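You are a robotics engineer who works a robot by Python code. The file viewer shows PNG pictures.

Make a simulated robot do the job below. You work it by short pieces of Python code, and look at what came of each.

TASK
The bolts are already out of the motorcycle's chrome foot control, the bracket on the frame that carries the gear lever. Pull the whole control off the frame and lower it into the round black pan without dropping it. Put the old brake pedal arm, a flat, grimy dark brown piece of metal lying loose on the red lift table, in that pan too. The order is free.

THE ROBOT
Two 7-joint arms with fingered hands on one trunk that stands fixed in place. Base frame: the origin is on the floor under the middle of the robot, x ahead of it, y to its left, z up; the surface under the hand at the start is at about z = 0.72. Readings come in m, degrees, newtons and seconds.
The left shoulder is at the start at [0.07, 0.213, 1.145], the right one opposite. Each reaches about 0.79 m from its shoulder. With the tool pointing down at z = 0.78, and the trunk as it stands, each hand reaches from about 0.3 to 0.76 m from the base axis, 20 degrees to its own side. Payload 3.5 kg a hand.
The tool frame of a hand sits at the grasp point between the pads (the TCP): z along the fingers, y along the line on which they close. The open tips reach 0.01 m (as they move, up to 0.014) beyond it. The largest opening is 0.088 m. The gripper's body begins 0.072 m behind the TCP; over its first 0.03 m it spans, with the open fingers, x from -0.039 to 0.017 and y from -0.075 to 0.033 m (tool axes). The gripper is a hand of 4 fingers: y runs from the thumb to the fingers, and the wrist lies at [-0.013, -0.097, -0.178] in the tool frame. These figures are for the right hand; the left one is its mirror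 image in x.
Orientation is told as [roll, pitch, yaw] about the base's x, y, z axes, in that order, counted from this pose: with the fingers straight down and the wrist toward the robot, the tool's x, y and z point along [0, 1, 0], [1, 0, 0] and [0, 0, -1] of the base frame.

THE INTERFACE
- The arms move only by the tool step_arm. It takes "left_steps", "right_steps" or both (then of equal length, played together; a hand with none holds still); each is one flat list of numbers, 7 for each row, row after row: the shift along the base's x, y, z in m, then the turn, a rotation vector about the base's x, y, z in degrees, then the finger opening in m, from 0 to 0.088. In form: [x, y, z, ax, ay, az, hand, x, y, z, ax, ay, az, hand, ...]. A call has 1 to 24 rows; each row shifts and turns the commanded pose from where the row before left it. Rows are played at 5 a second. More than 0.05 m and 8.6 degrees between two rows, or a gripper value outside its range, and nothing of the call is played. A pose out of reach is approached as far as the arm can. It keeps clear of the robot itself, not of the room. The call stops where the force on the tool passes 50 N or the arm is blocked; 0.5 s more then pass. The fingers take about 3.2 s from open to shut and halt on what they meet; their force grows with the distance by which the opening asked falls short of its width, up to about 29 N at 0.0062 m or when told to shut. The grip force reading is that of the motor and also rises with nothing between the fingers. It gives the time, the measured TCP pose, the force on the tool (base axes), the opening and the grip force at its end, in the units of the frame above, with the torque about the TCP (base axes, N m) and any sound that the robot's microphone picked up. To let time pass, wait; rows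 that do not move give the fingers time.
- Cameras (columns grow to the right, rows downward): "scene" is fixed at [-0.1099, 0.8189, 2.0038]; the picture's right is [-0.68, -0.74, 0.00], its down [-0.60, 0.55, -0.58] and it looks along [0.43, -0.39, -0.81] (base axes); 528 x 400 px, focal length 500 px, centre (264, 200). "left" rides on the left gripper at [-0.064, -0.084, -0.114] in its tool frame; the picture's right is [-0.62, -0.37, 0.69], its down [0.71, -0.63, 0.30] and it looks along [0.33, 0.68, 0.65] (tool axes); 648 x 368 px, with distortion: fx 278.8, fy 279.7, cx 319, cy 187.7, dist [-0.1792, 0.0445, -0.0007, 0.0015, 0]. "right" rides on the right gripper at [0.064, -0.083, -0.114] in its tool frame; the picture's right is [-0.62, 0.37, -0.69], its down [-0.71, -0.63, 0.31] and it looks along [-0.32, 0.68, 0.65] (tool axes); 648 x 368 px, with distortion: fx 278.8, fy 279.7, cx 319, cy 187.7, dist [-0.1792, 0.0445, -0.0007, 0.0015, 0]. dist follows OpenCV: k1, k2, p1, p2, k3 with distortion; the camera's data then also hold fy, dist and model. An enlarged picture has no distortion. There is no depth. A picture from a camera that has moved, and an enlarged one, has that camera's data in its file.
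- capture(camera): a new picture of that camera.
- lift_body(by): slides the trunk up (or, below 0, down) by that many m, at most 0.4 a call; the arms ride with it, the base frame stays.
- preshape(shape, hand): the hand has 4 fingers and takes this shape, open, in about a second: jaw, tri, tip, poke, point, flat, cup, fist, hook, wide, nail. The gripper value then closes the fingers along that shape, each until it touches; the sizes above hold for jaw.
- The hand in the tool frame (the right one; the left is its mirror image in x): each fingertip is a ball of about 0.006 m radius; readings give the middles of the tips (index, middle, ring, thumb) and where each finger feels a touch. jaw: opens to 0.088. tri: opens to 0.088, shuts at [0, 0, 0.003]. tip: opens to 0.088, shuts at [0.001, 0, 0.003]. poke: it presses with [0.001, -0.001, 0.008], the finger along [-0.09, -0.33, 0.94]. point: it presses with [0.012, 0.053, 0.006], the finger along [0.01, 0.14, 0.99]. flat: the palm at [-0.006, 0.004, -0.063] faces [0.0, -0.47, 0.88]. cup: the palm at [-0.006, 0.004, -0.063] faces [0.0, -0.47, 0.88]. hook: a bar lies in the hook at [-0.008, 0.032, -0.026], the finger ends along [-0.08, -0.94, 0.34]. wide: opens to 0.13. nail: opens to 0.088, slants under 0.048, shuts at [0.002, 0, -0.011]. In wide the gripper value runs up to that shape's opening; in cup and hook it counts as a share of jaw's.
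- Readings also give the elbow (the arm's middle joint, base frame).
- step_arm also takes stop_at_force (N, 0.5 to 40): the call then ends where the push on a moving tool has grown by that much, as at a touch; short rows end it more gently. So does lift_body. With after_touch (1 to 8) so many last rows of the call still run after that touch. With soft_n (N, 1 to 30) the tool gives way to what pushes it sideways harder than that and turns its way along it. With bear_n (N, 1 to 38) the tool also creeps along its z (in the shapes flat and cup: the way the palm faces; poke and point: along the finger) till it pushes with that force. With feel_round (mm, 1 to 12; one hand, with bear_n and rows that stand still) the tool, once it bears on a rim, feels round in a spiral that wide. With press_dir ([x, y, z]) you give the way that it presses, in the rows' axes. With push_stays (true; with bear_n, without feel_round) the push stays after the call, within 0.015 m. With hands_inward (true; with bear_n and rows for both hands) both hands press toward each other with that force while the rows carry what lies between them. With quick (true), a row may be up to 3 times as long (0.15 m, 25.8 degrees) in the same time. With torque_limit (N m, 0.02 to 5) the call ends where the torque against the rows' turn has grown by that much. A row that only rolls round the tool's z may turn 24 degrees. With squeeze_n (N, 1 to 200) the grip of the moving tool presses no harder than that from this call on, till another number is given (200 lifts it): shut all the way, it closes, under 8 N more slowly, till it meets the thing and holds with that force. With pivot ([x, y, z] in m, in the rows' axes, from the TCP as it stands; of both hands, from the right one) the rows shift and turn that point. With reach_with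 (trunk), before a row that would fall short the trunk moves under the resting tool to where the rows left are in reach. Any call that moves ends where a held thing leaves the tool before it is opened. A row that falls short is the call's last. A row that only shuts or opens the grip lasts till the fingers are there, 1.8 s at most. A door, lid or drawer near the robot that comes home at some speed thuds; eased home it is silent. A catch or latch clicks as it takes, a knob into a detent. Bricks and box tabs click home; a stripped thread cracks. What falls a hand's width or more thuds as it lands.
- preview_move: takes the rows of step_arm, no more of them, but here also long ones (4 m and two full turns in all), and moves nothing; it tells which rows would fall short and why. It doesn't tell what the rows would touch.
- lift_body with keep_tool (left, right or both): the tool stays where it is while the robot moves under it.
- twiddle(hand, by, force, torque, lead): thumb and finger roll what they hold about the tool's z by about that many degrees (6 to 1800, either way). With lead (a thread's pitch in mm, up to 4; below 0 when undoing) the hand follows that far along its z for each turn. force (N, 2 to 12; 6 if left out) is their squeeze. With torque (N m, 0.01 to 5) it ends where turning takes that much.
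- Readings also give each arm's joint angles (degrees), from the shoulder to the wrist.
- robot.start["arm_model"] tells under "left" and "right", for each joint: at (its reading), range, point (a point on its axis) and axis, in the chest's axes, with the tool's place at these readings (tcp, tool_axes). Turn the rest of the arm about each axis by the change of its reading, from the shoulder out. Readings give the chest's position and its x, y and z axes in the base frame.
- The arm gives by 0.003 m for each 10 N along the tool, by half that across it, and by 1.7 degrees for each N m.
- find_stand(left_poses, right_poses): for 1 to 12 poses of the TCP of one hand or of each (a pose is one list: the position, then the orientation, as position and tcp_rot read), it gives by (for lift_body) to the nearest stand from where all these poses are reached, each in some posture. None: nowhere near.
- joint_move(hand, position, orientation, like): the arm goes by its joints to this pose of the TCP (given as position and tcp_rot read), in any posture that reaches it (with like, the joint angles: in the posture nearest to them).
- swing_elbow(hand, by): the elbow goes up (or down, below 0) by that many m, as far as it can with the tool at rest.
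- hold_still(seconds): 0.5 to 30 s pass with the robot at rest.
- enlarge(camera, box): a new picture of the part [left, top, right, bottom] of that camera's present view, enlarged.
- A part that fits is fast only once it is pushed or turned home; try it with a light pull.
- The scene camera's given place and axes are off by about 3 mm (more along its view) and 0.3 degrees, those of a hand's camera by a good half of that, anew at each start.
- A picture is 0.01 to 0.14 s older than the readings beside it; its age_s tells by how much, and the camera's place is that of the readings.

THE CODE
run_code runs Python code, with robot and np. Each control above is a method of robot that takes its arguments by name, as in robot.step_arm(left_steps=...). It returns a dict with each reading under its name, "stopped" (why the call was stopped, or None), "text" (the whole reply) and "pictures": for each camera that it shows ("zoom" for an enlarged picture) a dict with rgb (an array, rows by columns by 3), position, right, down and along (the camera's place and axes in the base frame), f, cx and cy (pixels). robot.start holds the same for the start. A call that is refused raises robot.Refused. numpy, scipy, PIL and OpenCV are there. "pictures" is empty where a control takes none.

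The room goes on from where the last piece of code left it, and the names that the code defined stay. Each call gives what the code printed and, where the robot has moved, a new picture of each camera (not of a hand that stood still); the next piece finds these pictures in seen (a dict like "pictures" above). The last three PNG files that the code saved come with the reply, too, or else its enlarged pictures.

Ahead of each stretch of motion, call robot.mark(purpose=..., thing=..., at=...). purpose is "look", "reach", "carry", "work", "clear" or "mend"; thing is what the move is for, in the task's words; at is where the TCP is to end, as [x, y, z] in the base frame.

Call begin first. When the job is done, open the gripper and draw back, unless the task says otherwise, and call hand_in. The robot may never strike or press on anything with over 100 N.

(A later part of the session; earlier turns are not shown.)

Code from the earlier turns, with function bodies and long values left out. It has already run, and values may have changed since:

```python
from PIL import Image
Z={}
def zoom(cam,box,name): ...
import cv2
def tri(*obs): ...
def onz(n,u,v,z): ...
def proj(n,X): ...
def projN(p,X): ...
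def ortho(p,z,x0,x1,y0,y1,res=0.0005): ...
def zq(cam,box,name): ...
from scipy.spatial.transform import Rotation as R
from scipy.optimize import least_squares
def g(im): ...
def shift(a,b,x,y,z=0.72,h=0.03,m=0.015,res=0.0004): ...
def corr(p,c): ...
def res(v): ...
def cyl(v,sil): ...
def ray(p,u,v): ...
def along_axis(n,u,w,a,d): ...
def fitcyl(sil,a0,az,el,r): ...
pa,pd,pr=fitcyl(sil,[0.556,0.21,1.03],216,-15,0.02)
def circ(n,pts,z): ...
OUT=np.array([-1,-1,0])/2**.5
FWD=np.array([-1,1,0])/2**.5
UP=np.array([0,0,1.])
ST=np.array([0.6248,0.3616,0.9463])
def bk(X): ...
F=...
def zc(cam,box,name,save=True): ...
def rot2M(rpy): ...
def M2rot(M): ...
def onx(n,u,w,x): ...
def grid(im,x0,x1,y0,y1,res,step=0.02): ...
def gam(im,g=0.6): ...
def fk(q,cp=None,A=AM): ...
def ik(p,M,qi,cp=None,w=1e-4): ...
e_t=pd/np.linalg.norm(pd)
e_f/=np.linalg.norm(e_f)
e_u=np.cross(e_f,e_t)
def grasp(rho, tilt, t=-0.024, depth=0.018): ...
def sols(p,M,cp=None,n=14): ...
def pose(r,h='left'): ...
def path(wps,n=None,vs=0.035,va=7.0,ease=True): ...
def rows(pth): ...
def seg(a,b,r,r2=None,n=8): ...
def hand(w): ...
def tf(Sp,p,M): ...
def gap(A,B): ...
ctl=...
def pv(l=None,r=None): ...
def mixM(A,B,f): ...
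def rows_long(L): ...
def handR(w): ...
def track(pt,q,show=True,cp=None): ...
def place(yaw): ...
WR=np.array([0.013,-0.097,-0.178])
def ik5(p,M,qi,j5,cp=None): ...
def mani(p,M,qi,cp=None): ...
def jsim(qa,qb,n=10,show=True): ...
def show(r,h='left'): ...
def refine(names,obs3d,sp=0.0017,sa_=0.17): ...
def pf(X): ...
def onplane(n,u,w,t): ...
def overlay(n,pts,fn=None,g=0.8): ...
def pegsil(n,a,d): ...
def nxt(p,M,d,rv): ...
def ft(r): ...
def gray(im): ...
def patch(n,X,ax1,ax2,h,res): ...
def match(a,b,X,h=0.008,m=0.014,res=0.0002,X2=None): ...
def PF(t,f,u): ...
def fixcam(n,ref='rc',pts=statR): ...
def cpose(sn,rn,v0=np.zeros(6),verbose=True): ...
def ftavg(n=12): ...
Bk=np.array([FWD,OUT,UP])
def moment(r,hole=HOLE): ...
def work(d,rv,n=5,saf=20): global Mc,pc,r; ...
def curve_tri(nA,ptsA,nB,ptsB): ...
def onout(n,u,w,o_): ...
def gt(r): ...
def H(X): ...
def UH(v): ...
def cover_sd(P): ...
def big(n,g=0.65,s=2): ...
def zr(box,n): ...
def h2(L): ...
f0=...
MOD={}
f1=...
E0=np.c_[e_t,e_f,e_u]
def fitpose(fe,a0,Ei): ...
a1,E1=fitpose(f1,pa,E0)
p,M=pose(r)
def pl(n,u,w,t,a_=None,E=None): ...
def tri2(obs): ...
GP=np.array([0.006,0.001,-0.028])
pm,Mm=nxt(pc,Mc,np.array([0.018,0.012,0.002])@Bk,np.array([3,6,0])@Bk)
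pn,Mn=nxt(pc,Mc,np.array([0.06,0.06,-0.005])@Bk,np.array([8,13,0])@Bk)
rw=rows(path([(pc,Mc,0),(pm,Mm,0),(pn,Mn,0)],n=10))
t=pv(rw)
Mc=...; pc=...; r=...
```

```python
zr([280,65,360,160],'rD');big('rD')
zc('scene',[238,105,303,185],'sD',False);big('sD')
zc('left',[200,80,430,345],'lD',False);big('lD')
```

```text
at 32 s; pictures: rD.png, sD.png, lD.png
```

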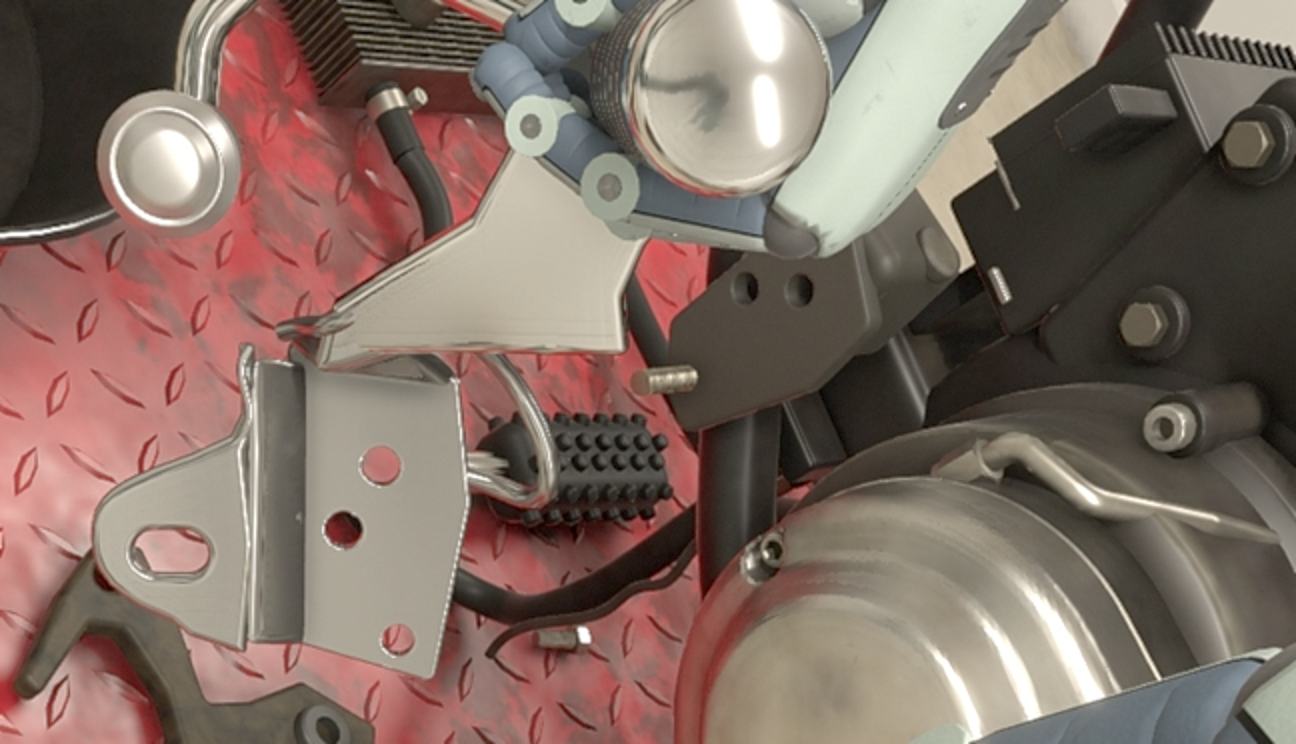

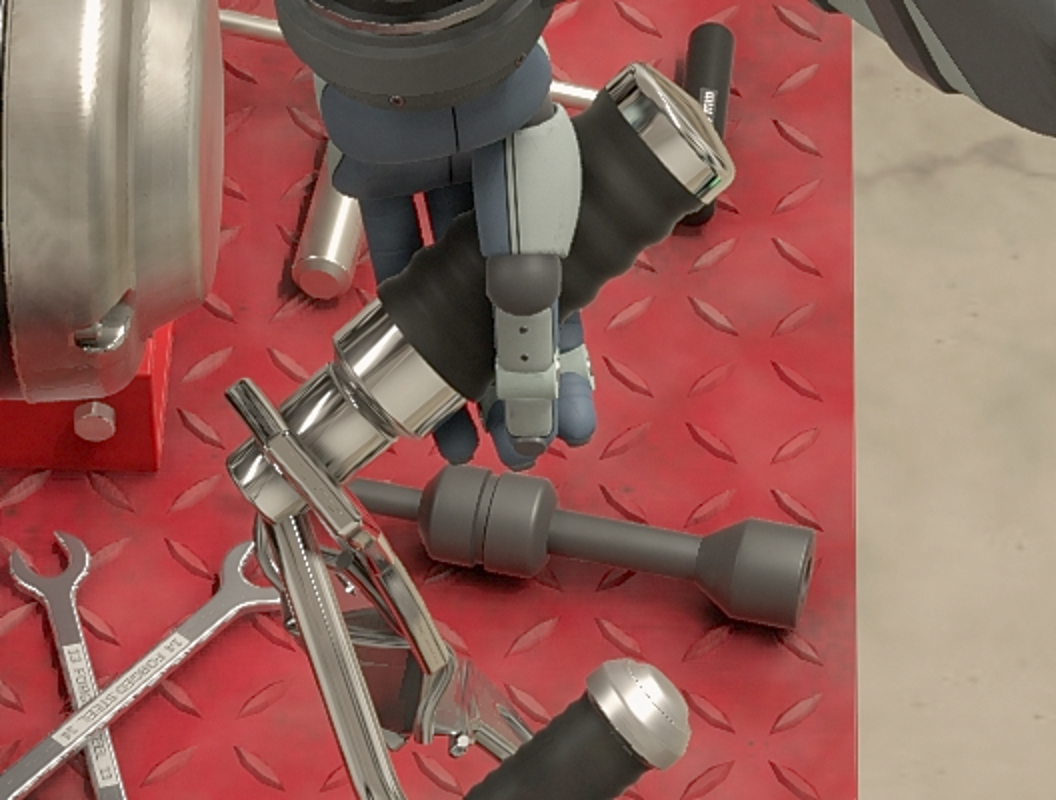

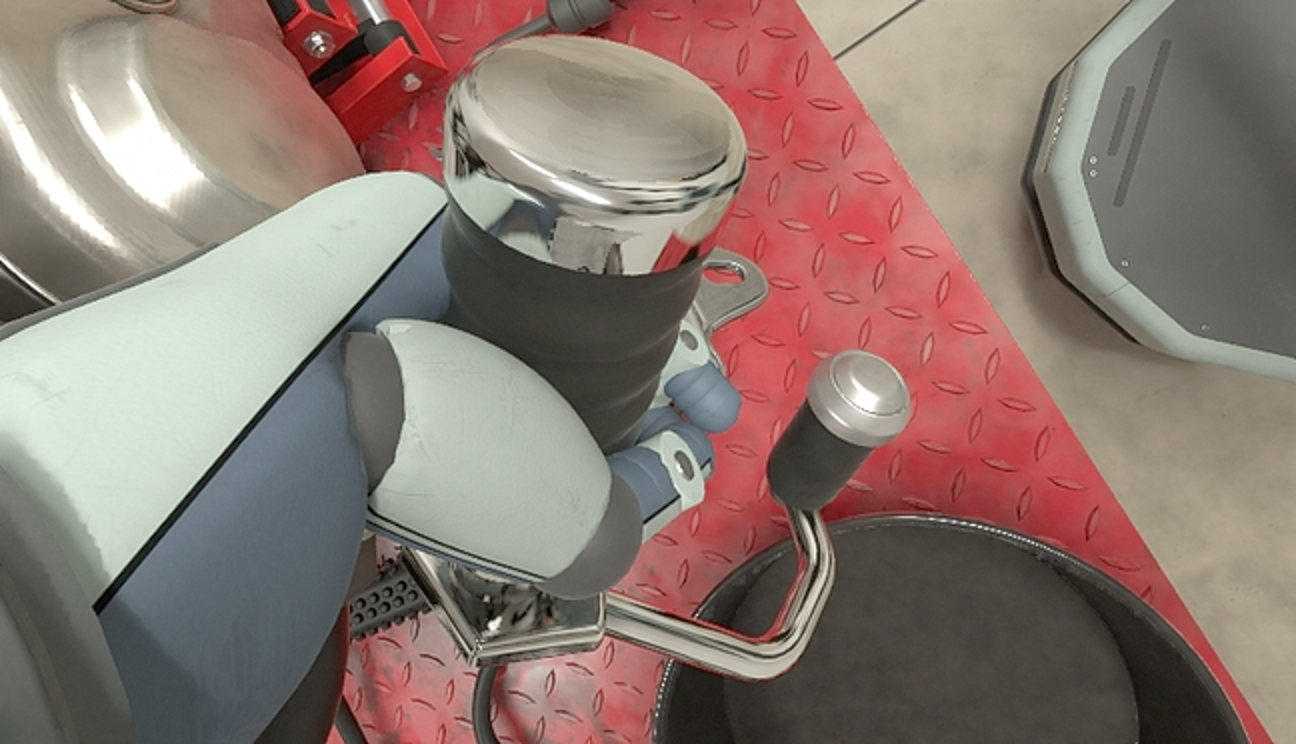

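```python
f2={'shift':h2([('rD',168,165),('lD',866,383),('sD',660,695)]),'pegend':h2([('rD',733,88),('sD',690,122),('lD',605,108)]),
'slot':h2([('rD',170,551),('lD',718,272)]),'hole2':h2([('rD',343,529)]),'stud':h2([('rD',397,640)]),'pin':h2([('rD',247,352),('sD',462,743)]),
'mfb':h2([('rD',303,641)]),'earc':h2([('rD',245,648)]),'top2':h2([('sD',352,532),('lD',603,640)]),
'top1':h2([('sD',277,443),('lD',478,655)]),'eartip':h2([('rD',95,528)])}
Ei=R.from_rotvec(np.array([20,25,0])@Bk,degrees=True).as_matrix()@E1
a2,E2=fitpose(f2,a1+0.06*OUT+0.06*FWD,Ei)
p,M=pose(r);p2h,M2h=p,M
print('peg mid',a2,'axes',E2.T,'gravity in part',-E2[2])
print('in tool: mid',M.T@(a2-p),'axes',(M.T@E2).T)
outl={}
for nm,u,w,t in [('bottom',433,678,-0.128),('rear1',470,505,-0.128),('rear2',458,381,-0.128),('mfb',303,641,-0.128),('earc',243,649,-0.113),('ear1',115,585,-0.113),('ear2',94,545,-0.113),('ear3',100,500,-0.113),('ear4',235,435,-0.113),('pin',247,347,-0.117),('armlow',626,351,-0.09),('armlow2',626,290,-0.087),('arm3',320,362,-0.104),('arm4',335,300,-0.104),('arm5',470,222,-0.093),('rod',552,490,-0.12),('rod2',500,358,-0.1)]:
    outl[nm]=pl('rD',u,w,t,a2,E2);print(nm,outl[nm])
print('armlow tri',tri2([('rD',313,175.5,a2,E2),('sB',77,253,a1,E1)]))
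# COM line from the torque
W=14.3;tq=np.array(r['left_wrist_torque']);cxy=p[:2]+np.array([tq[1],-tq[0]])/W
for z in [1.0,1.02,1.04,1.06]:print(z,E2.T@(np.r_[cxy,z]-a2))
```

```text
[('shift', 'rD', 3.1), ('shift', 'lD', 5.0), ('shift', 'sD', 1.3), ('pegend', 'rD', 1.6), ('pegend', 'sD', 1.6), ('pegend', 'lD', 1.8), ('slot', 'rD', 0.9), ('slot', 'lD', 0.8), ('hole2', 'rD', 1.3), ('stud', 'rD', 2.4), ('pin', 'rD', 2.6), ('pin', 'sD', 5.1), ('mfb', 'rD', 3.1), ('earc', 'rD', 3.6), ('top2', 'sD', 2.2), ('top2', 'lD', 2.3), ('top1', 'sD', 2.5), ('top1', 'lD', 1.0), ('eartip', 'rD', 4.3)]
peg mid [0.5074 0.2312 1.1096] axes [[-0.2072 -0.816   0.5396]
 [-0.6156 -0.32   -0.7202]
 [-0.7603  0.4814  0.436 ]] gravity in part [-0.5396  0.7202 -0.436 ]
in tool: mid [-0.0085  0.0021 -0.046 ] axes [[-0.8627 -0.1071 -0.4943]
 [-0.5058  0.1787  0.844 ]
 [ 0.002  -0.9781  0.2083]]
bottom [-0.128   0.0838 -0.1516]
rear1 [-0.128   0.0631 -0.105 ]
rear2 [-0.128   0.0593 -0.0714]
mfb [-0.128   0.1172 -0.1333]
earc [-0.113   0.1321 -0.1278]
ear1 [-0.113   0.1608 -0.1035]
ear2 [-0.113   0.1632 -0.0919]
ear3 [-0.113   0.1583 -0.0806]
ear4 [-0.113   0.1195 -0.071 ]
pin [-0.117   0.1112 -0.0504]
armlow [-0.09    0.0161 -0.0655]
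armlow2 [-0.087   0.0138 -0.0504]
arm3 [-0.104   0.0929 -0.0557]
arm4 [-0.104   0.0856 -0.0415]
arm5 [-0.093   0.0484 -0.0282]
rod [-0.12    0.0402 -0.1035]
rod2 [-0.1     0.0476 -0.0628]
armlow tri (array([-0.0982,  0.0166, -0.0673]), [0.0012, 0.0012])
1.0 [-0.0807  0.0697 -0.0364]
1.02 [-0.0699  0.0553 -0.0277]
1.04 [-0.0591  0.0409 -0.019 ]
1.06 [-0.0483  0.0265 -0.0102]
at 32 s; pictures: none, as the robot has not moved
```

```python
keys=list(MOD.keys())
fs=[f0,f1,f2];P_=[(pa,E0),(a1,E1),(a2,E2)]
def unpack(v):
    Md={k_:MOD[k_]+v[3*i:3*i+3] for i,k_ in enumerate(keys)};o=3*len(keys)
    Ps=[P_[0]]+[(P_[j+1][0]+v[o+6*j:o+6*j+3],R.from_rotvec(v[o+6*j+3:o+6*j+6]).as_matrix()@P_[j+1][1]) for j in range(2)]
    return Md,Ps
rays=[(j,k_,n,*ray(n,u,w)) for j,fe in enumerate(fs) for k_,ob in fe.items() for n,u,w in ob]
def f(v):
    Md,Ps=unpack(v);return np.concatenate([np.cross(Ps[j][0]+Ps[j][1]@Md[k_]-o,d) for j,k_,n,o,d in rays])
s=least_squares(f,np.zeros(3*len(keys)+12),loss='soft_l1',f_scale=0.001);Md,Ps=unpack(s.x)
for k_ in keys:print(k_,Md[k_],[(j,n,round(float(np.linalg.norm(e))*1000,1)) for (j,kk,n,_,_),e in zip(rays,s.fun.reshape(-1,3)) if kk==k_])
MOD=Md;a1,E1=Ps[1];a2,E2=Ps[2]
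for nm,u,w,t in [('bottom',433,678,-0.129),('rear1',470,505,-0.129),('rear2',458,381,-0.129),('mfb',303,641,-0.129),('earc',243,649,-0.114),('ear1',115,585,-0.114),('ear2',94,545,-0.114),('ear3',100,500,-0.114),('ear4',235,435,-0.114),('pin',247,347,-0.117),('armlow',626,351,-0.093),('armlow2',626,290,-0.089),('arm3',320,362,-0.104),('arm4',335,300,-0.104),('arm5',470,222,-0.093),('rod',552,490,-0.12),('rod2',500,358,-0.1)]:
    outl[nm]=pl('rD',u,w,t,a2,E2)
print({k_:v.round(4).tolist() for k_,v in outl.items()})
for z in [1.02,1.04,1.06]:print(z,E2.T@(np.r_[cxy,z]-a2))
print('peg mid',a2,'axes',E2.T);print('in tool: mid',M.T@(a2-p),'axes',(M.T@E2).T)
def ring(t,f_,u,rad,n=24):a=np.linspace(0,2*np.pi,n,endpoint=False);return np.c_[np.full(n,t),f_+rad*np.cos(a),u+rad*np.sin(a)]
def poly(L,n=6):return np.vstack([np.linspace(L[i],L[(i+1)%len(L)],n,endpoint=False) for i in range(len(L))])
sf,su=MOD['shift'][1:]
lb_=pf(F['lever bend'][0])
plate=np.vstack([poly([outl[k_] for k_ in ['bottom','mfb','earc','ear1','ear2','ear3','ear4','pin','rear2','rear1']]),
 poly([outl[k_] for k_ in ['armlow','arm3','arm4','arm5']]+[MOD['top2'],MOD['top1'],np.array([-0.082,-0.02,-0.016]),outl['armlow2']]),poly([outl['rear1'],outl['rod'],outl['rod2']])])
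lev=np.vstack([np.linspace([-0.097,0,0],lb_,10),np.linspace(lb_,[-0.122,sf,su],8)])
PTS=np.vstack([plate,plate-[0.005,0,0],ring(0.046,0,0,0.014),ring(0.043,0,0,0.0172)]+[ring(t,0,0,0.0183,12) for t in np.linspace(-0.055,0.033,8)]+[ring(-0.07,0,0,0.014,12),ring(-0.103,0,0,0.013,12),
  ring(-0.059,sf,su,0.009,12),ring(-0.066,sf,su,0.0145),ring(-0.09,sf,su,0.013,12),ring(-0.112,sf,su,0.013,12)]+[lev+d for d in np.vstack([np.eye(3),-np.eye(3)])*0.0055])
from scipy.spatial import ConvexHull
COM=np.array([-0.057,0.040,-0.022])
def settle(n,COM=COM):
    from scipy.optimize import minimize
    n=np.array(n,float);n/=np.linalg.norm(n)
    hgt=lambda n:((COM-PTS)@(n/np.linalg.norm(n))).max()
    hull=ConvexHull(PTS);best=[]
    for eq,sx in zip(hull.equations,hull.simplices):
        d=-(eq[:3]@COM+eq[3]);q=COM+d*eq[:3];V=PTS[sx];mg=[]
        for i in range(3):
            e=V[(i+1)%3]-V[i];nn=np.cross(eq[:3],e);nn/=np.linalg.norm(nn);nn*=np.sign(nn@(V[(i+2)%3]-V[i]));mg.append(nn@(q-V[i]))
        if min(mg)>-0.003 and np.linalg.norm(np.cross(V[1]-V[0],V[2]-V[0]))>0.002:print('up',-eq[:3],'h',round(d,4),'margins',np.array(mg),'\n     ',V.round(3).tolist())
settle([0,0,1])
```

```text
shift [-0.058   0.1146  0.0005] [(0, 'rc', 1.2), (0, 'lb', 3.8), (0, 'l2', 0.9), (0, 's6', 1.8), (1, 'rA', 0.4), (1, 'lA', 1.0), (1, 'sA', 4.5), (2, 'rD', 1.8), (2, 'lD', 3.9), (2, 'sD', 0.2)]
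pegend [0.047  0.0001 0.0013] [(0, 'rc', 1.3), (0, 'la', 2.3), (0, 'l6', 0.6), (0, 'r3', 1.2), (0, 's5', 3.1), (1, 'rA', 0.4), (1, 'sB', 4.2), (1, 'lB', 1.3), (2, 'rD', 1.2), (2, 'sD', 1.7), (2, 'lD', 2.2)]
top2 [-0.0806  0.0126  0.0257] [(0, 'rc', 1.6), (0, 'r4', 0.6), (0, 'l5', 1.4), (0, 's5', 0.1), (1, 'rA', 0.7), (1, 'sB', 1.8), (1, 'lA', 0.5), (2, 'sD', 1.7), (2, 'lD', 1.7)]
top1 [-0.0801 -0.0142  0.0179] [(0, 'rc', 2.8), (0, 'r4', 0.7), (0, 'l5', 1.0), (0, 'la', 2.5), (0, 's5', 0.3), (1, 'rA', 0.6), (1, 'sB', 1.6), (1, 'lA', 1.3), (2, 'sD', 1.8), (2, 'lD', 0.5)]
pin [-0.1187  0.1122 -0.0508] [(0, 'rc2', 0.5), (0, 'l4', 1.9), (0, 'lb', 1.8), (0, 's6', 0.8), (1, 'rA', 1.1), (1, 'sA', 1.1), (1, 'lA', 0.4), (2, 'rD', 1.0), (2, 'sD', 4.3)]
slot [-0.1142  0.1436 -0.0981] [(0, 'rc2', 0.5), (0, 'l4', 0.2), (1, 'rA', 0.9), (2, 'rD', 0.7), (2, 'lD', 1.0)]
hole2 [-0.1271  0.0981 -0.1036] [(0, 'rc2', 0.6), (0, 'l4', 0.8), (1, 'rA', 0.2), (2, 'rD', 0.6)]
earc [-0.1161  0.1293 -0.1269] [(0, 'rc2', 1.3), (0, 'lb', 2.1), (0, 'l4', 1.5), (1, 'rA', 1.0), (2, 'rD', 2.7)]
mfb [-0.1279  0.1177 -0.133 ] [(0, 'rc2', 0.5), (0, 'lb', 1.5), (1, 'rA', 1.1), (1, 'sA', 1.5), (2, 'rD', 0.8)]
stud [-0.1282  0.0904 -0.1376] [(0, 'rc2', 0.3), (0, 'l4', 1.2), (1, 'rA', 0.5), (2, 'rD', 0.8)]
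eartip [-0.1177  0.1636 -0.0888] [(0, 'rc2', 1.6), (0, 'l2', 5.7), (0, 's6', 4.3), (1, 'rA', 1.7), (1, 'sA', 2.2), (1, 'lA', 2.2), (2, 'rD', 1.2)]
mrt [-0.132   0.061  -0.0697] [(0, 'r4', 1.6), (0, 'lb', 1.2), (0, 's6', 0.3), (1, 'sA', 0.5)]
{'bottom': [-0.129, 0.0835, -0.1512], 'rear1': [-0.129, 0.063, -0.1046], 'rear2': [-0.129, 0.0594, -0.071], 'mfb': [-0.129, 0.117, -0.1331], 'earc': [-0.114, 0.132, -0.1279], 'ear1': [-0.114, 0.1608, -0.1037], 'ear2': [-0.114, 0.1632, -0.0921], 'ear3': [-0.114, 0.1584, -0.0808], 'ear4': [-0.114, 0.1196, -0.0711], 'pin': [-0.117, 0.1113, -0.0502], 'armlow': [-0.093, 0.0159, -0.0657], 'armlow2': [-0.089, 0.0136, -0.0504], 'arm3': [-0.104, 0.0929, -0.0555], 'arm4': [-0.104, 0.0856, -0.0413], 'arm5': [-0.093, 0.0485, -0.028], 'rod': [-0.12, 0.0402, -0.1029], 'rod2': [-0.1, 0.0476, -0.0625]}
1.02 [-0.0701  0.0552 -0.0277]
1.04 [-0.0593  0.0408 -0.0191]
1.06 [-0.0485  0.0264 -0.0104]
peg mid [0.5068 0.2311 1.1098] axes [[-0.2163 -0.8132  0.5403]
 [-0.6174 -0.3148 -0.721 ]
 [-0.7564  0.4895  0.434 ]]
in tool: mid [-0.0088  0.0017 -0.0458] axes [[-0.8648 -0.1146 -0.489 ]
 [-0.5021  0.1757  0.8468]
 [ 0.0111 -0.9777  0.2095]]
up [-0.0334  0.3625 -0.9314] h 0.0561 margins [0.0351 0.0141 0.0379] 
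      [[-0.08, -0.014, 0.018], [0.033, -0.009, 0.016], [-0.122, 0.068, 0.051]]
up [-0.7257 -0.4415  0.5276] h 0.0551 margins [0.0059 0.141  0.0083] 
      [[0.043, 0.012, -0.012], [-0.114, 0.161, -0.104], [-0.114, 0.132, -0.128]]
up [-0.3096 -0.3129 -0.8979] h 0.0545 margins [0.0264 0.0211 0.0628] 
      [[-0.066, 0.118, 0.015], [0.043, 0.004, 0.017], [-0.122, 0.068, 0.051]]
up [0.914  0.4055 0.0142] h 0.0632 margins [ 0.0148  0.0674 -0.003 ] 
      [[-0.103, -0.013, 0.0], [-0.125, 0.04, -0.103], [-0.134, 0.059, -0.071]]
up [ 0.942   0.3261 -0.0789] h 0.0624 margins [0.0318 0.046  0.0109] 
      [[-0.103, -0.013, 0.0], [-0.127, 0.068, 0.046], [-0.134, 0.059, -0.071]]
up [-0.6521 -0.1554  0.7421] h 0.0557 margins [0.0149 0.1393 0.0069] 
      [[0.043, 0.004, -0.017], [-0.129, 0.084, -0.151], [-0.114, 0.132, -0.128]]
up [-0.0641  0.807   0.5871] h 0.0433 margins [0.0409 0.0398 0.0153] 
      [[0.033, -0.016, -0.009], [-0.082, -0.02, -0.016], [-0.12, 0.04, -0.103]]
up [-0.7146 -0.6873  0.1302] h 0.0531 margins [0.0276 0.01   0.0674] 
      [[-0.059, 0.124, 0.001], [0.043, 0.017, -0.004], [-0.114, 0.163, -0.092]]
at 32 s; pictures: none, as the robot has not moved
```

```python
PC=np.array([0.347,0.4995]);ZF=0.724;ZR=0.806
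def pan_gap(P,floor=False):
    rad=np.linalg.norm(P[:,:2]-PC,axis=1);q=np.c_[rad,P[:,2]];A=np.array([0.132,ZF]);B=np.array([0.159,ZR]);d=B-A
    u=np.clip((q-A)@d/(d@d),0,1);dist=np.linalg.norm(q-A-u[:,None]*d,axis=1)
    outside=((q-A)@np.array([d[1],-d[0]])>0)&(P[:,2]<ZR)
    g=np.where(outside,-dist,dist)
    if floor:g=np.minimum(g,P[:,2]-ZF)
    return (g-(P[:,3] if P.shape[1]>3 else 0)).min()
TG=-0.024
Ein=M2h.T@E2;gin=M2h.T@(a2+TG*E2[:,0]-p2h);print('grip in tool',gin)
def unit(v):return np.array(v)/np.linalg.norm(v)
def align(a,b):
    a=unit(a);b=unit(b);c=np.cross(a,b);return R.from_rotvec(unit(c)*np.arctan2(np.linalg.norm(c),a@b))
def layover(up,tfin=(-0.98,-0.02,0.17),n=16,gfin=(0.008,0.002,-0.027),lagpow=1.0):
    # part and hand poses, with the first contact at the origin, at the present heading
    rv=align(E2@unit(up),UP).as_rotvec();lag=align(Ein[:,0],tfin).as_rotvec();out=[]
    E=E2;k_=np.argmin(PTS@E[2]);a_=-E@PTS[k_]
    for u in np.linspace(0,1,n+1):
        c=a_+E@PTS[k_];E=R.from_rotvec(rv*u).as_matrix()@E2;a_=c-E@PTS[k_]
        k_=np.argmin(PTS@E[2]);a_=a_-UP*(a_+E@PTS[k_])[2]
        Mh=E@(R.from_rotvec(lag*u**lagpow).as_matrix()@Ein).T;ph=a_+TG*E[:,0]-Mh@(gin+(np.array(gfin)-gin)*u)
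        out.append((a_,E,ph,Mh))
    return out
upF=[-0.7146,-0.6873,0.1302];up2=[-0.7257,-0.4415,0.5276]
HS=hand(0.04)
def topview(name,items,circle=True):
    im=np.full((700,700,3),255,'u1');px=lambda P:(int(350-(P[1]-PC[1])*1500),int(350-(P[0]-PC[0])*1500))
    cv2.circle(im,(350,350),198,(0,0,0),1);cv2.circle(im,(350,350),238,(0,0,0),2)
    for P,col in items:
        for X in P:cv2.circle(im,px(X),max(2,int(X[3]*1500)) if len(X)>3 else 2,col if col else (int(np.clip((X[2]-ZF)*2500,0,255)),0,0),1)
    return im
ims=[]
for up in (upF,up2):
    L=layover(up);a_,E,ph,Mh=L[-1];P=a_+PTS@E.T
    (cx_,cy_),rr=cv2.minEnclosingCircle((P[:,:2]*1000).astype('f4'));off=np.r_[PC-np.array([cx_,cy_])/1000,ZF]
    print('radius',rr,'top',P[:,2].max(),'tcp',ph+off,M2rot(Mh),'wrist',ph+off+Mh@WR)
    print(np.array([[pan_gap(a+off+PTS@E_.T),pan_gap(tf(HS,p_+off,M_),True),gap(tf(HS,p_,M_),np.c_[a+np.vstack([plate,lev])@E_.T,np.full(len(plate)+len(lev),0.003)])] for a,E_,p_,M_ in L[::2]]).T)
    ims.append(topview('t',[(P+off,None),(tf(HS,ph+off,Mh),(0,160,0)),(L[0][0]+off+PTS@L[0][1].T,(170,170,255))]))
Image.fromarray(np.hstack(ims)).save('t.png')
```

```text
grip in tool [ 0.0119  0.0044 -0.0341]
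radius 131.7804412841797 top 0.1252657060060922 tcp [0.2863 0.4524 0.7592] [38.5013 15.4567  6.2798] wrist [0.2435 0.3464 0.9272]
[[-0.0541 -0.0463 -0.0376 -0.0281 -0.0181 -0.0079 -0.0006  0.0006  0.0014]
 [ 0.079   0.0858  0.0966  0.1099  0.1186  0.1006  0.0747  0.0451  0.0133]
 [ 0.0248  0.0274  0.0301  0.0329  0.032   0.0294  0.0266  0.0231  0.0195]]
radius 132.64352416992188 top 0.1295112896328643 tcp [0.3121 0.432  0.7685] [57.2375 36.7583 37.6347] wrist [0.3885 0.3107 0.9125]
[[-0.0598 -0.0291 -0.0163 -0.0115 -0.0069 -0.0026 -0.0009 -0.0002  0.0005]
 [ 0.0784  0.0854  0.0958  0.1092  0.1238  0.1057  0.0791  0.0489  0.0143]
 [ 0.0248  0.0274  0.0301  0.0329  0.032   0.0294  0.0266  0.0231  0.0195]]
at 32 s; pictures: t.png
```

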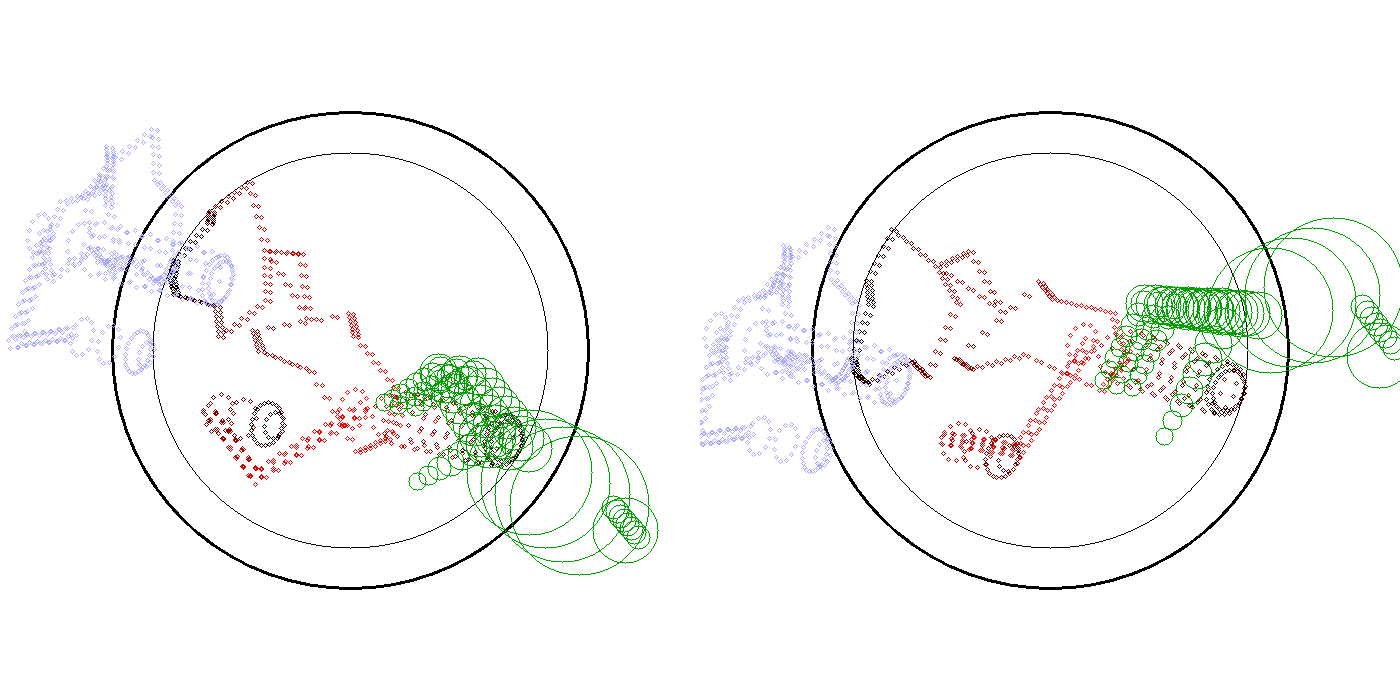

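```python
from scipy.optimize import minimize
kE=int(np.argmin(np.linalg.norm(PTS-outl['ear1'],axis=1)))
def plan(psi,up=upF,E_now=None,tfin=(-0.98,-0.02,0.17),gfin=(0.008,0.002,-0.029),us=np.linspace(0,1,21),r0=0.055,verbose=True):
    Rz=R.from_euler('z',psi,degrees=True).as_matrix();Es=Rz@E2
    rv=align(Es@unit(up),UP).as_rotvec();lag=align(Ein[:,0],tfin).as_rotvec()
    Ef=R.from_rotvec(rv).as_matrix()@Es;P=PTS@Ef.T;z=ZF-P[:,2].min()
    s=minimize(lambda v:-pan_gap(P+np.r_[v,z]),PC-(P[:,:2].max(0)+P[:,:2].min(0))/2,method='Nelder-Mead',options=dict(xatol=1e-5,fatol=1e-6))
    earF=(P[kE]+np.r_[s.x,z])[:2];dirn=unit((P[kE]-Ef@[TG,0,0])[:2]);slide=np.linalg.norm(earF-PC)-r0
    if verbose:print('fit gap',-s.fun,'ear r',np.linalg.norm(earF-PC),'dir',dirn,'angle',np.degrees(np.linalg.norm(rv)))
    out=[]
    for u in us:
        E=R.from_rotvec(rv*u).as_matrix()@Es;P=PTS@E.T
        e=earF-dirn*slide*(1-np.interp(u,[0,0.6,0.92,1],[0,0,1,1]))
        a_=np.r_[e-P[kE,:2],ZF-P[:,2].min()];l=np.interp(u,[0,0.55,1],[0,0,1])
        Mh=E@(R.from_rotvec(lag*l).as_matrix()@Ein).T;ph=a_+TG*E[:,0]-Mh@(gin+(np.array(gfin)-gin)*l)
        out.append((a_,E,ph,Mh))
    return out
def report(L):
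    for a,E_,p_,M_ in L:
        P=a+PTS@E_.T;st=a+TG*E_[:,0]-P[kE]
        print(p_,M2rot(M_).round(0),'ctl %.3f hand %.3f strut %.0f'%(pan_gap(P),pan_gap(tf(HS,p_,M_),True),np.degrees(np.arcsin(unit(st)[2]))),'wrist',p_+M_@WR)
report(plan(-25))
for psi in [-60,-40,-25,-10,10,40]:
    L=plan(psi,verbose=False)
    W_=[(pc,Mc,0),(L[0][2]+[0,0,0.11],L[0][3],0)]+[(l[2],l[3],0) for l in L[::2]]
    print(psi,pv(rows_long(W_)))
```

```text
fit gap 0.003949291321483233 ear r 0.12574355065118 dir [0.8453 0.5343] angle 80.44816345313555
[0.3776 0.5702 0.9135] [ -7.  38. -59.] ctl 0.009 hand 0.104 strut 82 wrist [0.4238 0.5624 1.1111]
[0.367  0.5625 0.9135] [ -2.  38. -56.] ctl 0.012 hand 0.112 strut 86 wrist [0.4019 0.5465 1.113 ]
[0.3563 0.5548 0.9126] [  3.  38. -53.] ctl 0.015 hand 0.121 strut 86 wrist [0.3798 0.5306 1.1129]
[0.3458 0.5472 0.9108] [  8.  38. -49.] ctl 0.018 hand 0.129 strut 84 wrist [0.3579 0.5148 1.1109]
[0.3353 0.5396 0.908 ] [ 13.  37. -46.] ctl 0.021 hand 0.137 strut 80 wrist [0.336 0.499 1.107]
[0.325  0.5322 0.9043] [ 18.  37. -43.] ctl 0.024 hand 0.137 strut 76 wrist [0.3145 0.4834 1.1013]
[0.3149 0.5249 0.8998] [ 23.  36. -41.] ctl 0.028 hand 0.133 strut 72 wrist [0.2933 0.4681 1.0936]
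[0.3051 0.5178 0.8944] [ 28.  35. -38.] ctl 0.031 hand 0.126 strut 68 wrist [0.2725 0.4531 1.0841]
[0.2956 0.511  0.8881] [ 32.  34. -35.] ctl 0.035 hand 0.117 strut 64 wrist [0.2524 0.4385 1.0729]
[0.2865 0.5043 0.8813] [ 37.  32. -33.] ctl 0.038 hand 0.107 strut 60 wrist [0.2329 0.4244 1.0602]
[0.2777 0.498  0.8738] [ 41.  31. -30.] ctl 0.042 hand 0.097 strut 57 wrist [0.2141 0.4109 1.0459]
[0.2694 0.492  0.8656] [ 45.  29. -28.] ctl 0.045 hand 0.085 strut 53 wrist [0.1963 0.398  1.0301]
[0.2603 0.4843 0.8561] [ 45.  28. -27.] ctl 0.046 hand 0.071 strut 48 wrist [0.1875 0.3905 1.021 ]
[0.2612 0.4828 0.8459] [ 44.  27. -25.] ctl 0.034 hand 0.064 strut 44 wrist [0.1884 0.3898 1.0112]
[0.2628 0.4818 0.835 ] [ 44.  25. -24.] ctl 0.023 hand 0.058 strut 40 wrist [0.1896 0.3898 1.0007]
[0.2651 0.4813 0.8234] [ 43.  24. -23.] ctl 0.017 hand 0.053 strut 36 wrist [0.1912 0.3908 0.9895]
[0.2681 0.4812 0.8112] [ 42.  22. -22.] ctl 0.015 hand 0.052 strut 32 wrist [0.1931 0.3926 0.9778]
[0.272  0.4817 0.7984] [ 41.  21. -21.] ctl 0.015 hand 0.051 strut 28 wrist [0.1954 0.3953 0.9655]
[0.2767 0.4828 0.7852] [ 41.  19. -20.] ctl 0.007 hand 0.038 strut 24 wrist [0.1981 0.3988 0.9526]
[0.2766 0.4809 0.7715] [ 40.  17. -19.] ctl 0.004 hand 0.025 strut 20 wrist [0.1957 0.3998 0.9393]
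[0.2736 0.4772 0.7577] [ 39.  15. -19.] ctl 0.004 hand 0.012 strut 16 wrist [0.19   0.3993 0.9257]
-60 ['every row is in reach']
-40 ['every row is in reach']
-25 ['every row is in reach']
-10 ['every row is in reach']
10 ['every row is in reach']
40 ['every row is in reach']
at 32 s; pictures: scene
```

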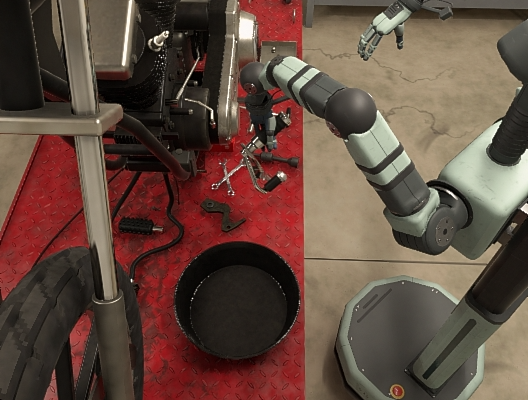

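```python
PSI=-28
L=plan(PSI);pl_,Ml_=L[0][2]+[-0.003,-0.002,0.018],L[0][3]
pt=path([(pc,Mc,0),(np.array([0.405,0.39,1.055]),mixM(Mc,Ml_,0.45),0),(np.array([0.363,0.51,1.015]),mixM(Mc,Ml_,0.9),0),(pl_,Ml_,0)],n=22)
Pin=(a2+PTS@E2.T-p2h)@M2h
tube=curve_tri('rc',[(345,115),(400,5)],'sbig',[(165,358),(130,335),(75,275),(25,235)])
td=unit(tube[1]-tube[0]);TUBE=seg(tube[0]-0.05*td,tube[0]+0.4*td,0.018,n=40);obst=np.vstack([TUBE,seg(ST,ST-0.03*OUT,0.006)])
for p_,M_,w in zip(*pt):
    P=Pin@M_.T+p_;print(p_,'pan %.3f frame %.3f minOUT %.3f'%(pan_gap(P,True),gap(np.vstack([np.c_[P,np.zeros(len(P))],tf(HS,p_,M_)]),obst),((P-ST)@OUT).min()))
print(pv(rows(pt)))
```

```text
fit gap 0.003949291950414338 ear r 0.12574350366289735 dir [0.8721 0.4894] angle 80.44816345313556
(345, 115) [148. 347.] [ 0.0524 -0.025   0.0542] [-0.166   0.1462 -0.0922] [0.0001, 0.0001]
(400, 5) [134. 337.] [ 0.088  -0.0288  0.1166] [-0.1851  0.1821 -0.0327] [0.0002, 0.0002]
[0.4833 0.2499 1.074 ] pan 0.161 frame 0.096 minOUT 0.091
[0.4783 0.2584 1.0729] pan 0.159 frame 0.091 minOUT 0.089
[0.4721 0.2687 1.0716] pan 0.149 frame 0.086 minOUT 0.087
[0.465  0.2807 1.07  ] pan 0.137 frame 0.082 minOUT 0.083
[0.4569 0.2943 1.0682] pan 0.124 frame 0.079 minOUT 0.079
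[0.4482 0.3094 1.0662] pan 0.110 frame 0.078 minOUT 0.075
[0.4389 0.3258 1.064 ] pan 0.096 frame 0.080 minOUT 0.070
[0.4291 0.3435 1.0616] pan 0.082 frame 0.086 minOUT 0.064
[0.419  0.3624 1.059 ] pan 0.070 frame 0.094 minOUT 0.058
[0.4087 0.3825 1.0561] pan 0.061 frame 0.106 minOUT 0.051
[0.3984 0.4036 1.053 ] pan 0.059 frame 0.102 minOUT 0.044
[0.3886 0.4253 1.0493] pan 0.063 frame 0.092 minOUT 0.036
[0.3797 0.4469 1.0445] pan 0.063 frame 0.085 minOUT 0.028
[0.3723 0.4676 1.0383] pan 0.065 frame 0.079 minOUT 0.019
[0.3668 0.4867 1.0301] pan 0.064 frame 0.076 minOUT 0.010
[0.3636 0.5036 1.0199] pan 0.060 frame 0.074 minOUT 0.001
[0.3628 0.518  1.0076] pan 0.054 frame 0.073 minOUT -0.008
[0.364  0.5301 0.9938] pan 0.047 frame 0.074 minOUT -0.018
[0.3665 0.5401 0.9795] pan 0.041 frame 0.075 minOUT -0.026
[0.3695 0.5486 0.9654] pan 0.036 frame 0.077 minOUT -0.034
[0.3728 0.5557 0.9524] pan 0.029 frame 0.080 minOUT -0.041
[0.3757 0.5617 0.941 ] pan 0.023 frame 0.083 minOUT -0.048
[0.3783 0.5665 0.9315] pan 0.018 frame 0.085 minOUT -0.053
['every row is in reach']
at 32 s; pictures: scene
```

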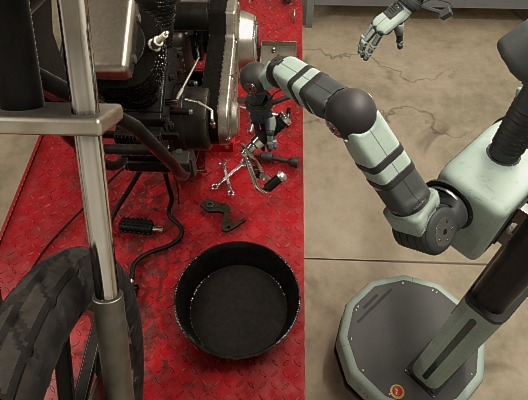

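```python
robot.mark(purpose='carry',thing='chrome foot control',at=L[-1][2].tolist())
r=robot.step_arm(left_steps=rows(pt)+[0]*14);pc,Mc=pl_,Ml_;show(r);ft(r);gt(r)
def ov(n,P,g=0.55,s=2):
    im=np.array(Image.fromarray(gam(Z[n]['rgb'],g)).resize((Z[n]['rgb'].shape[1]*s,Z[n]['rgb'].shape[0]*s),Image.BICUBIC))
    u,w=projN(Z[n],P)
    for a_,b_ in zip(u,w):
        if abs(a_)<5000 and abs(b_)<5000:cv2.circle(im,(int(a_*s),int(b_*s)),1,(0,255,0),-1)
    Image.fromarray(im).save(n+'.png')
p,M=pose(r)
zc('scene',[140,200,320,365],'sE',False);zr([140,0,310,110],'rE');zc('left',[200,80,520,345],'lE',False)
for n in ['sE','rE','lE']:ov(n,Pin@M.T+p)
```

```text
t 38.2 stopped None
  left_position [0.3773, 0.5639, 0.9309]
  left_tcp_rot [-7.4, 37.7, -61.8]
  left_contact_force [0.9, 0.2, -14.3]
  left_mean force [0.0, -0.04, -14.11]
  left_wrist_torque [0.11, 0.39, -0.03]
  left_width 0.0066
  left_grasp_force 29.4
  left_shape jaw
  left_fingertips [[-0.0052, 0.0016, 0.0002], [0.0091, 0.0003, 0.0018], [0.0216, 0.0089, -0.0016], [0.0044, -0.0041, -0.0017]]
  left_touch [[-0.0073, 0.0181, -0.0437], [0.0135, 0.0179, -0.0196], [0.0242, 0.0194, -0.017], [0.0029, -0.0145, -0.0276]]
  left_joint angles [140.0, 36.6, -23.4, 79.9, 18.6, -52.6, -113.0]
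  left_elbow [0.2347, 0.3967, 1.3043]
  left joints allow a turn about the tool's z of [150.0, -330.0]
  chest position [0.0052, 0.0032, 1.1439]
F fwd/out/up [ -0.03   0.03 -14.11] T [ 0.2  -0.35 -0.03]
T about grip (bike) [ 0.14 -0.08 -0.03] (tool) [ 0.05 -0.11  0.11]
at 38 s; pictures: scene, left, sE.png, rE.png, lE.png
```

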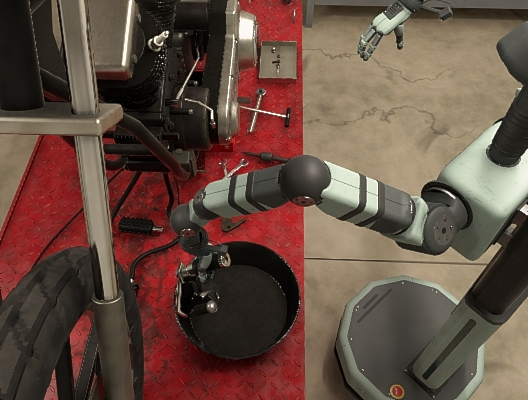

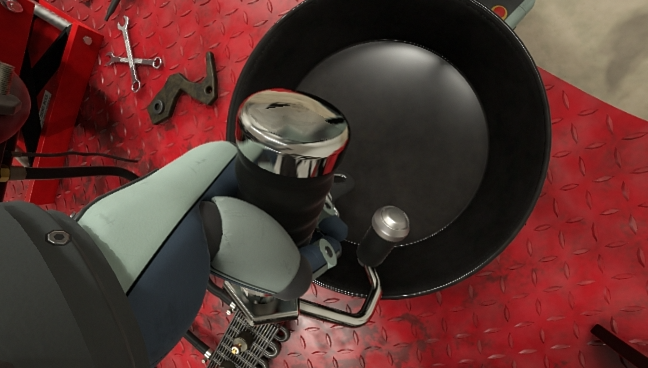

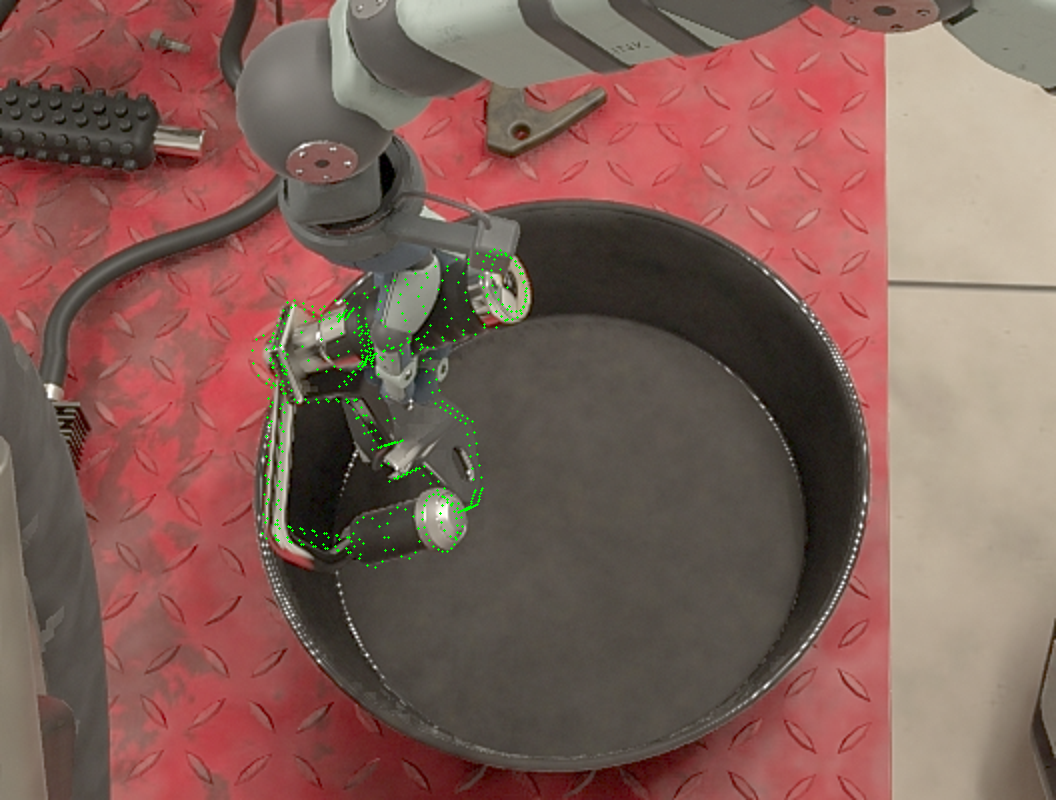

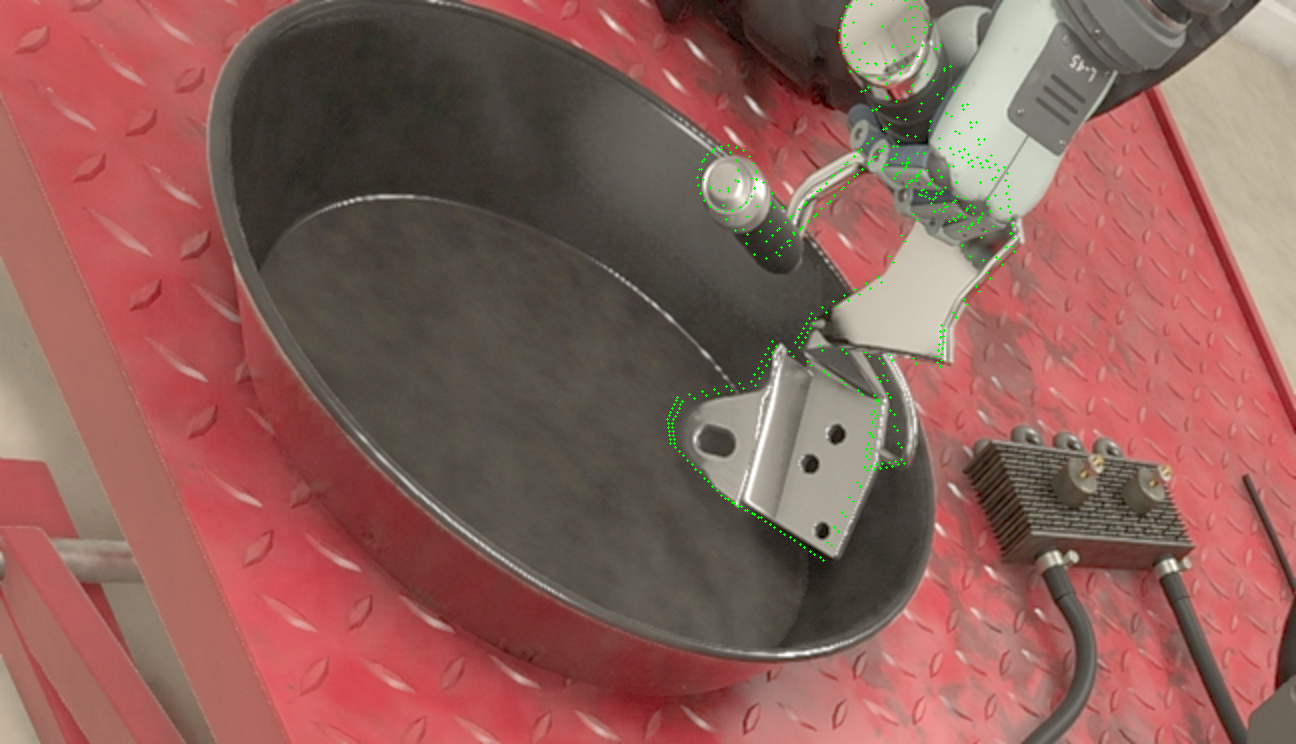

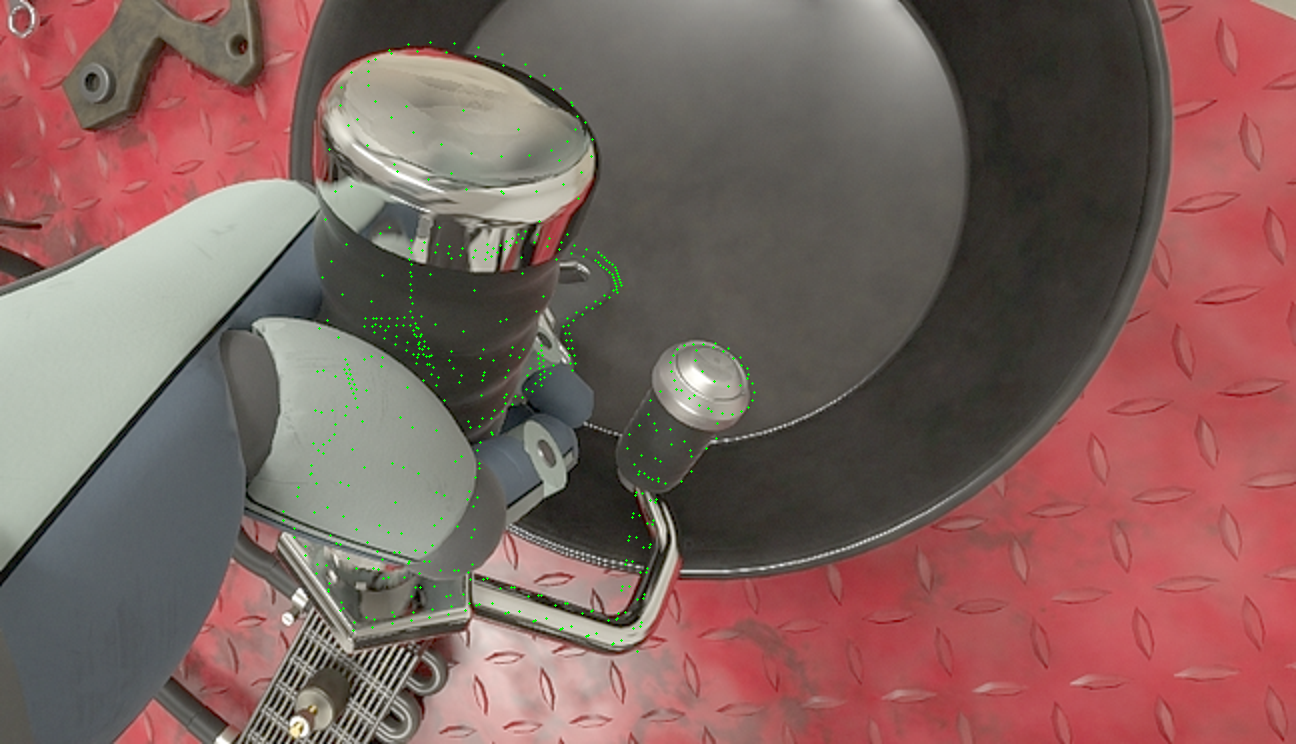

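```python
for k_ in ['bottom','armlow']:MOD[k_]=outl[k_]
MOD['hole1']=pl('rD',381,466,-0.128,a2,E2)
f3={'shift':h2([('rE',727,181),('lE',708,370),('sE',447,516)]),'pegend':h2([('rE',883,30),('lE',465,112)]),
'slot':h2([('rE',714,441),('sE',463,464)]),'hole2':h2([('rE',810,463)]),'hole1':h2([('rE',836,434)]),'stud':h2([('rE',822,530)]),'pin':h2([('rE',780,347)]),
'bottom':h2([('rE',833,556)]),'top2':h2([('sE',300,397),('lE',470,628)]),'top1':h2([('lE',355,645)])}
a3,E3=fitpose(f3,p+M@M2h.T@(a2-p2h),M@Ein)
print(M.T@(a3-p),(M.T@E3).T,'lowest',(a3+PTS@E3.T)[:,2].min())
rimE=[(x/2,y/2) for x,y in [(1158,10),(1172,120),(1150,270),(1080,400),(980,490),(860,552),(740,578),(290,150),(318,10)]]
botE=[(x/2,y/2) for x,y in [(912,2),(955,80),(968,180),(945,290),(880,375),(800,422),(720,441),(600,430),(470,42),(505,2)]]
for z in [0.8,0.806,0.81]:print(z,circ('lE',rimE,z))
for z in [0.72,0.724,0.73]:print(z,circ('lE',botE,z))
a=np.linspace(0,2*np.pi,120)
def pan_pts():return np.vstack([np.c_[PC[0]+rr*np.cos(a),PC[1]+rr*np.sin(a),np.full(120,z)] for rr,z in [(0.132,ZF),(0.159,ZR)]])
zc('left',[220,0,560,310],'lF',False)
for n in ['sE','rE','lF']:ov(n,np.vstack([a3+PTS@E3.T,pan_pts()]))
```

```text
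[('shift', 'rE', 2.6), ('shift', 'lE', 2.4), ('shift', 'sE', 0.8), ('pegend', 'rE', 1.8), ('pegend', 'lE', 0.2), ('slot', 'rE', 0.9), ('slot', 'sE', 4.6), ('hole2', 'rE', 0.5), ('hole1', 'rE', 0.3), ('stud', 'rE', 0.7), ('pin', 'rE', 0.2), ('bottom', 'rE', 1.7), ('top2', 'sE', 6.0), ('top2', 'lE', 2.6), ('top1', 'lE', 1.0)]
[-0.0055  0.0006 -0.0458] [[-0.8626 -0.0978 -0.4963]
 [-0.5055  0.203   0.8386]
 [-0.0188 -0.9743  0.2245]] lowest 0.7418442700823673
0.8 (array([0.347 , 0.5016, 0.1681]), np.float64(0.0010371966879612615))
0.806 (array([0.3468, 0.5023, 0.1645]), np.float64(0.0010148673729905855))
0.81 (array([0.3467, 0.5028, 0.1621]), np.float64(0.0009999811628067234))
0.72 (array([0.346 , 0.5032, 0.1342]), np.float64(0.0014593652235078136))
0.724 (array([0.346 , 0.5036, 0.1327]), np.float64(0.0014430912879311864))
0.73 (array([0.3459, 0.5041, 0.1305]), np.float64(0.001418680383315385))
at 38 s; pictures: sE.png, rE.png, lF.png
```

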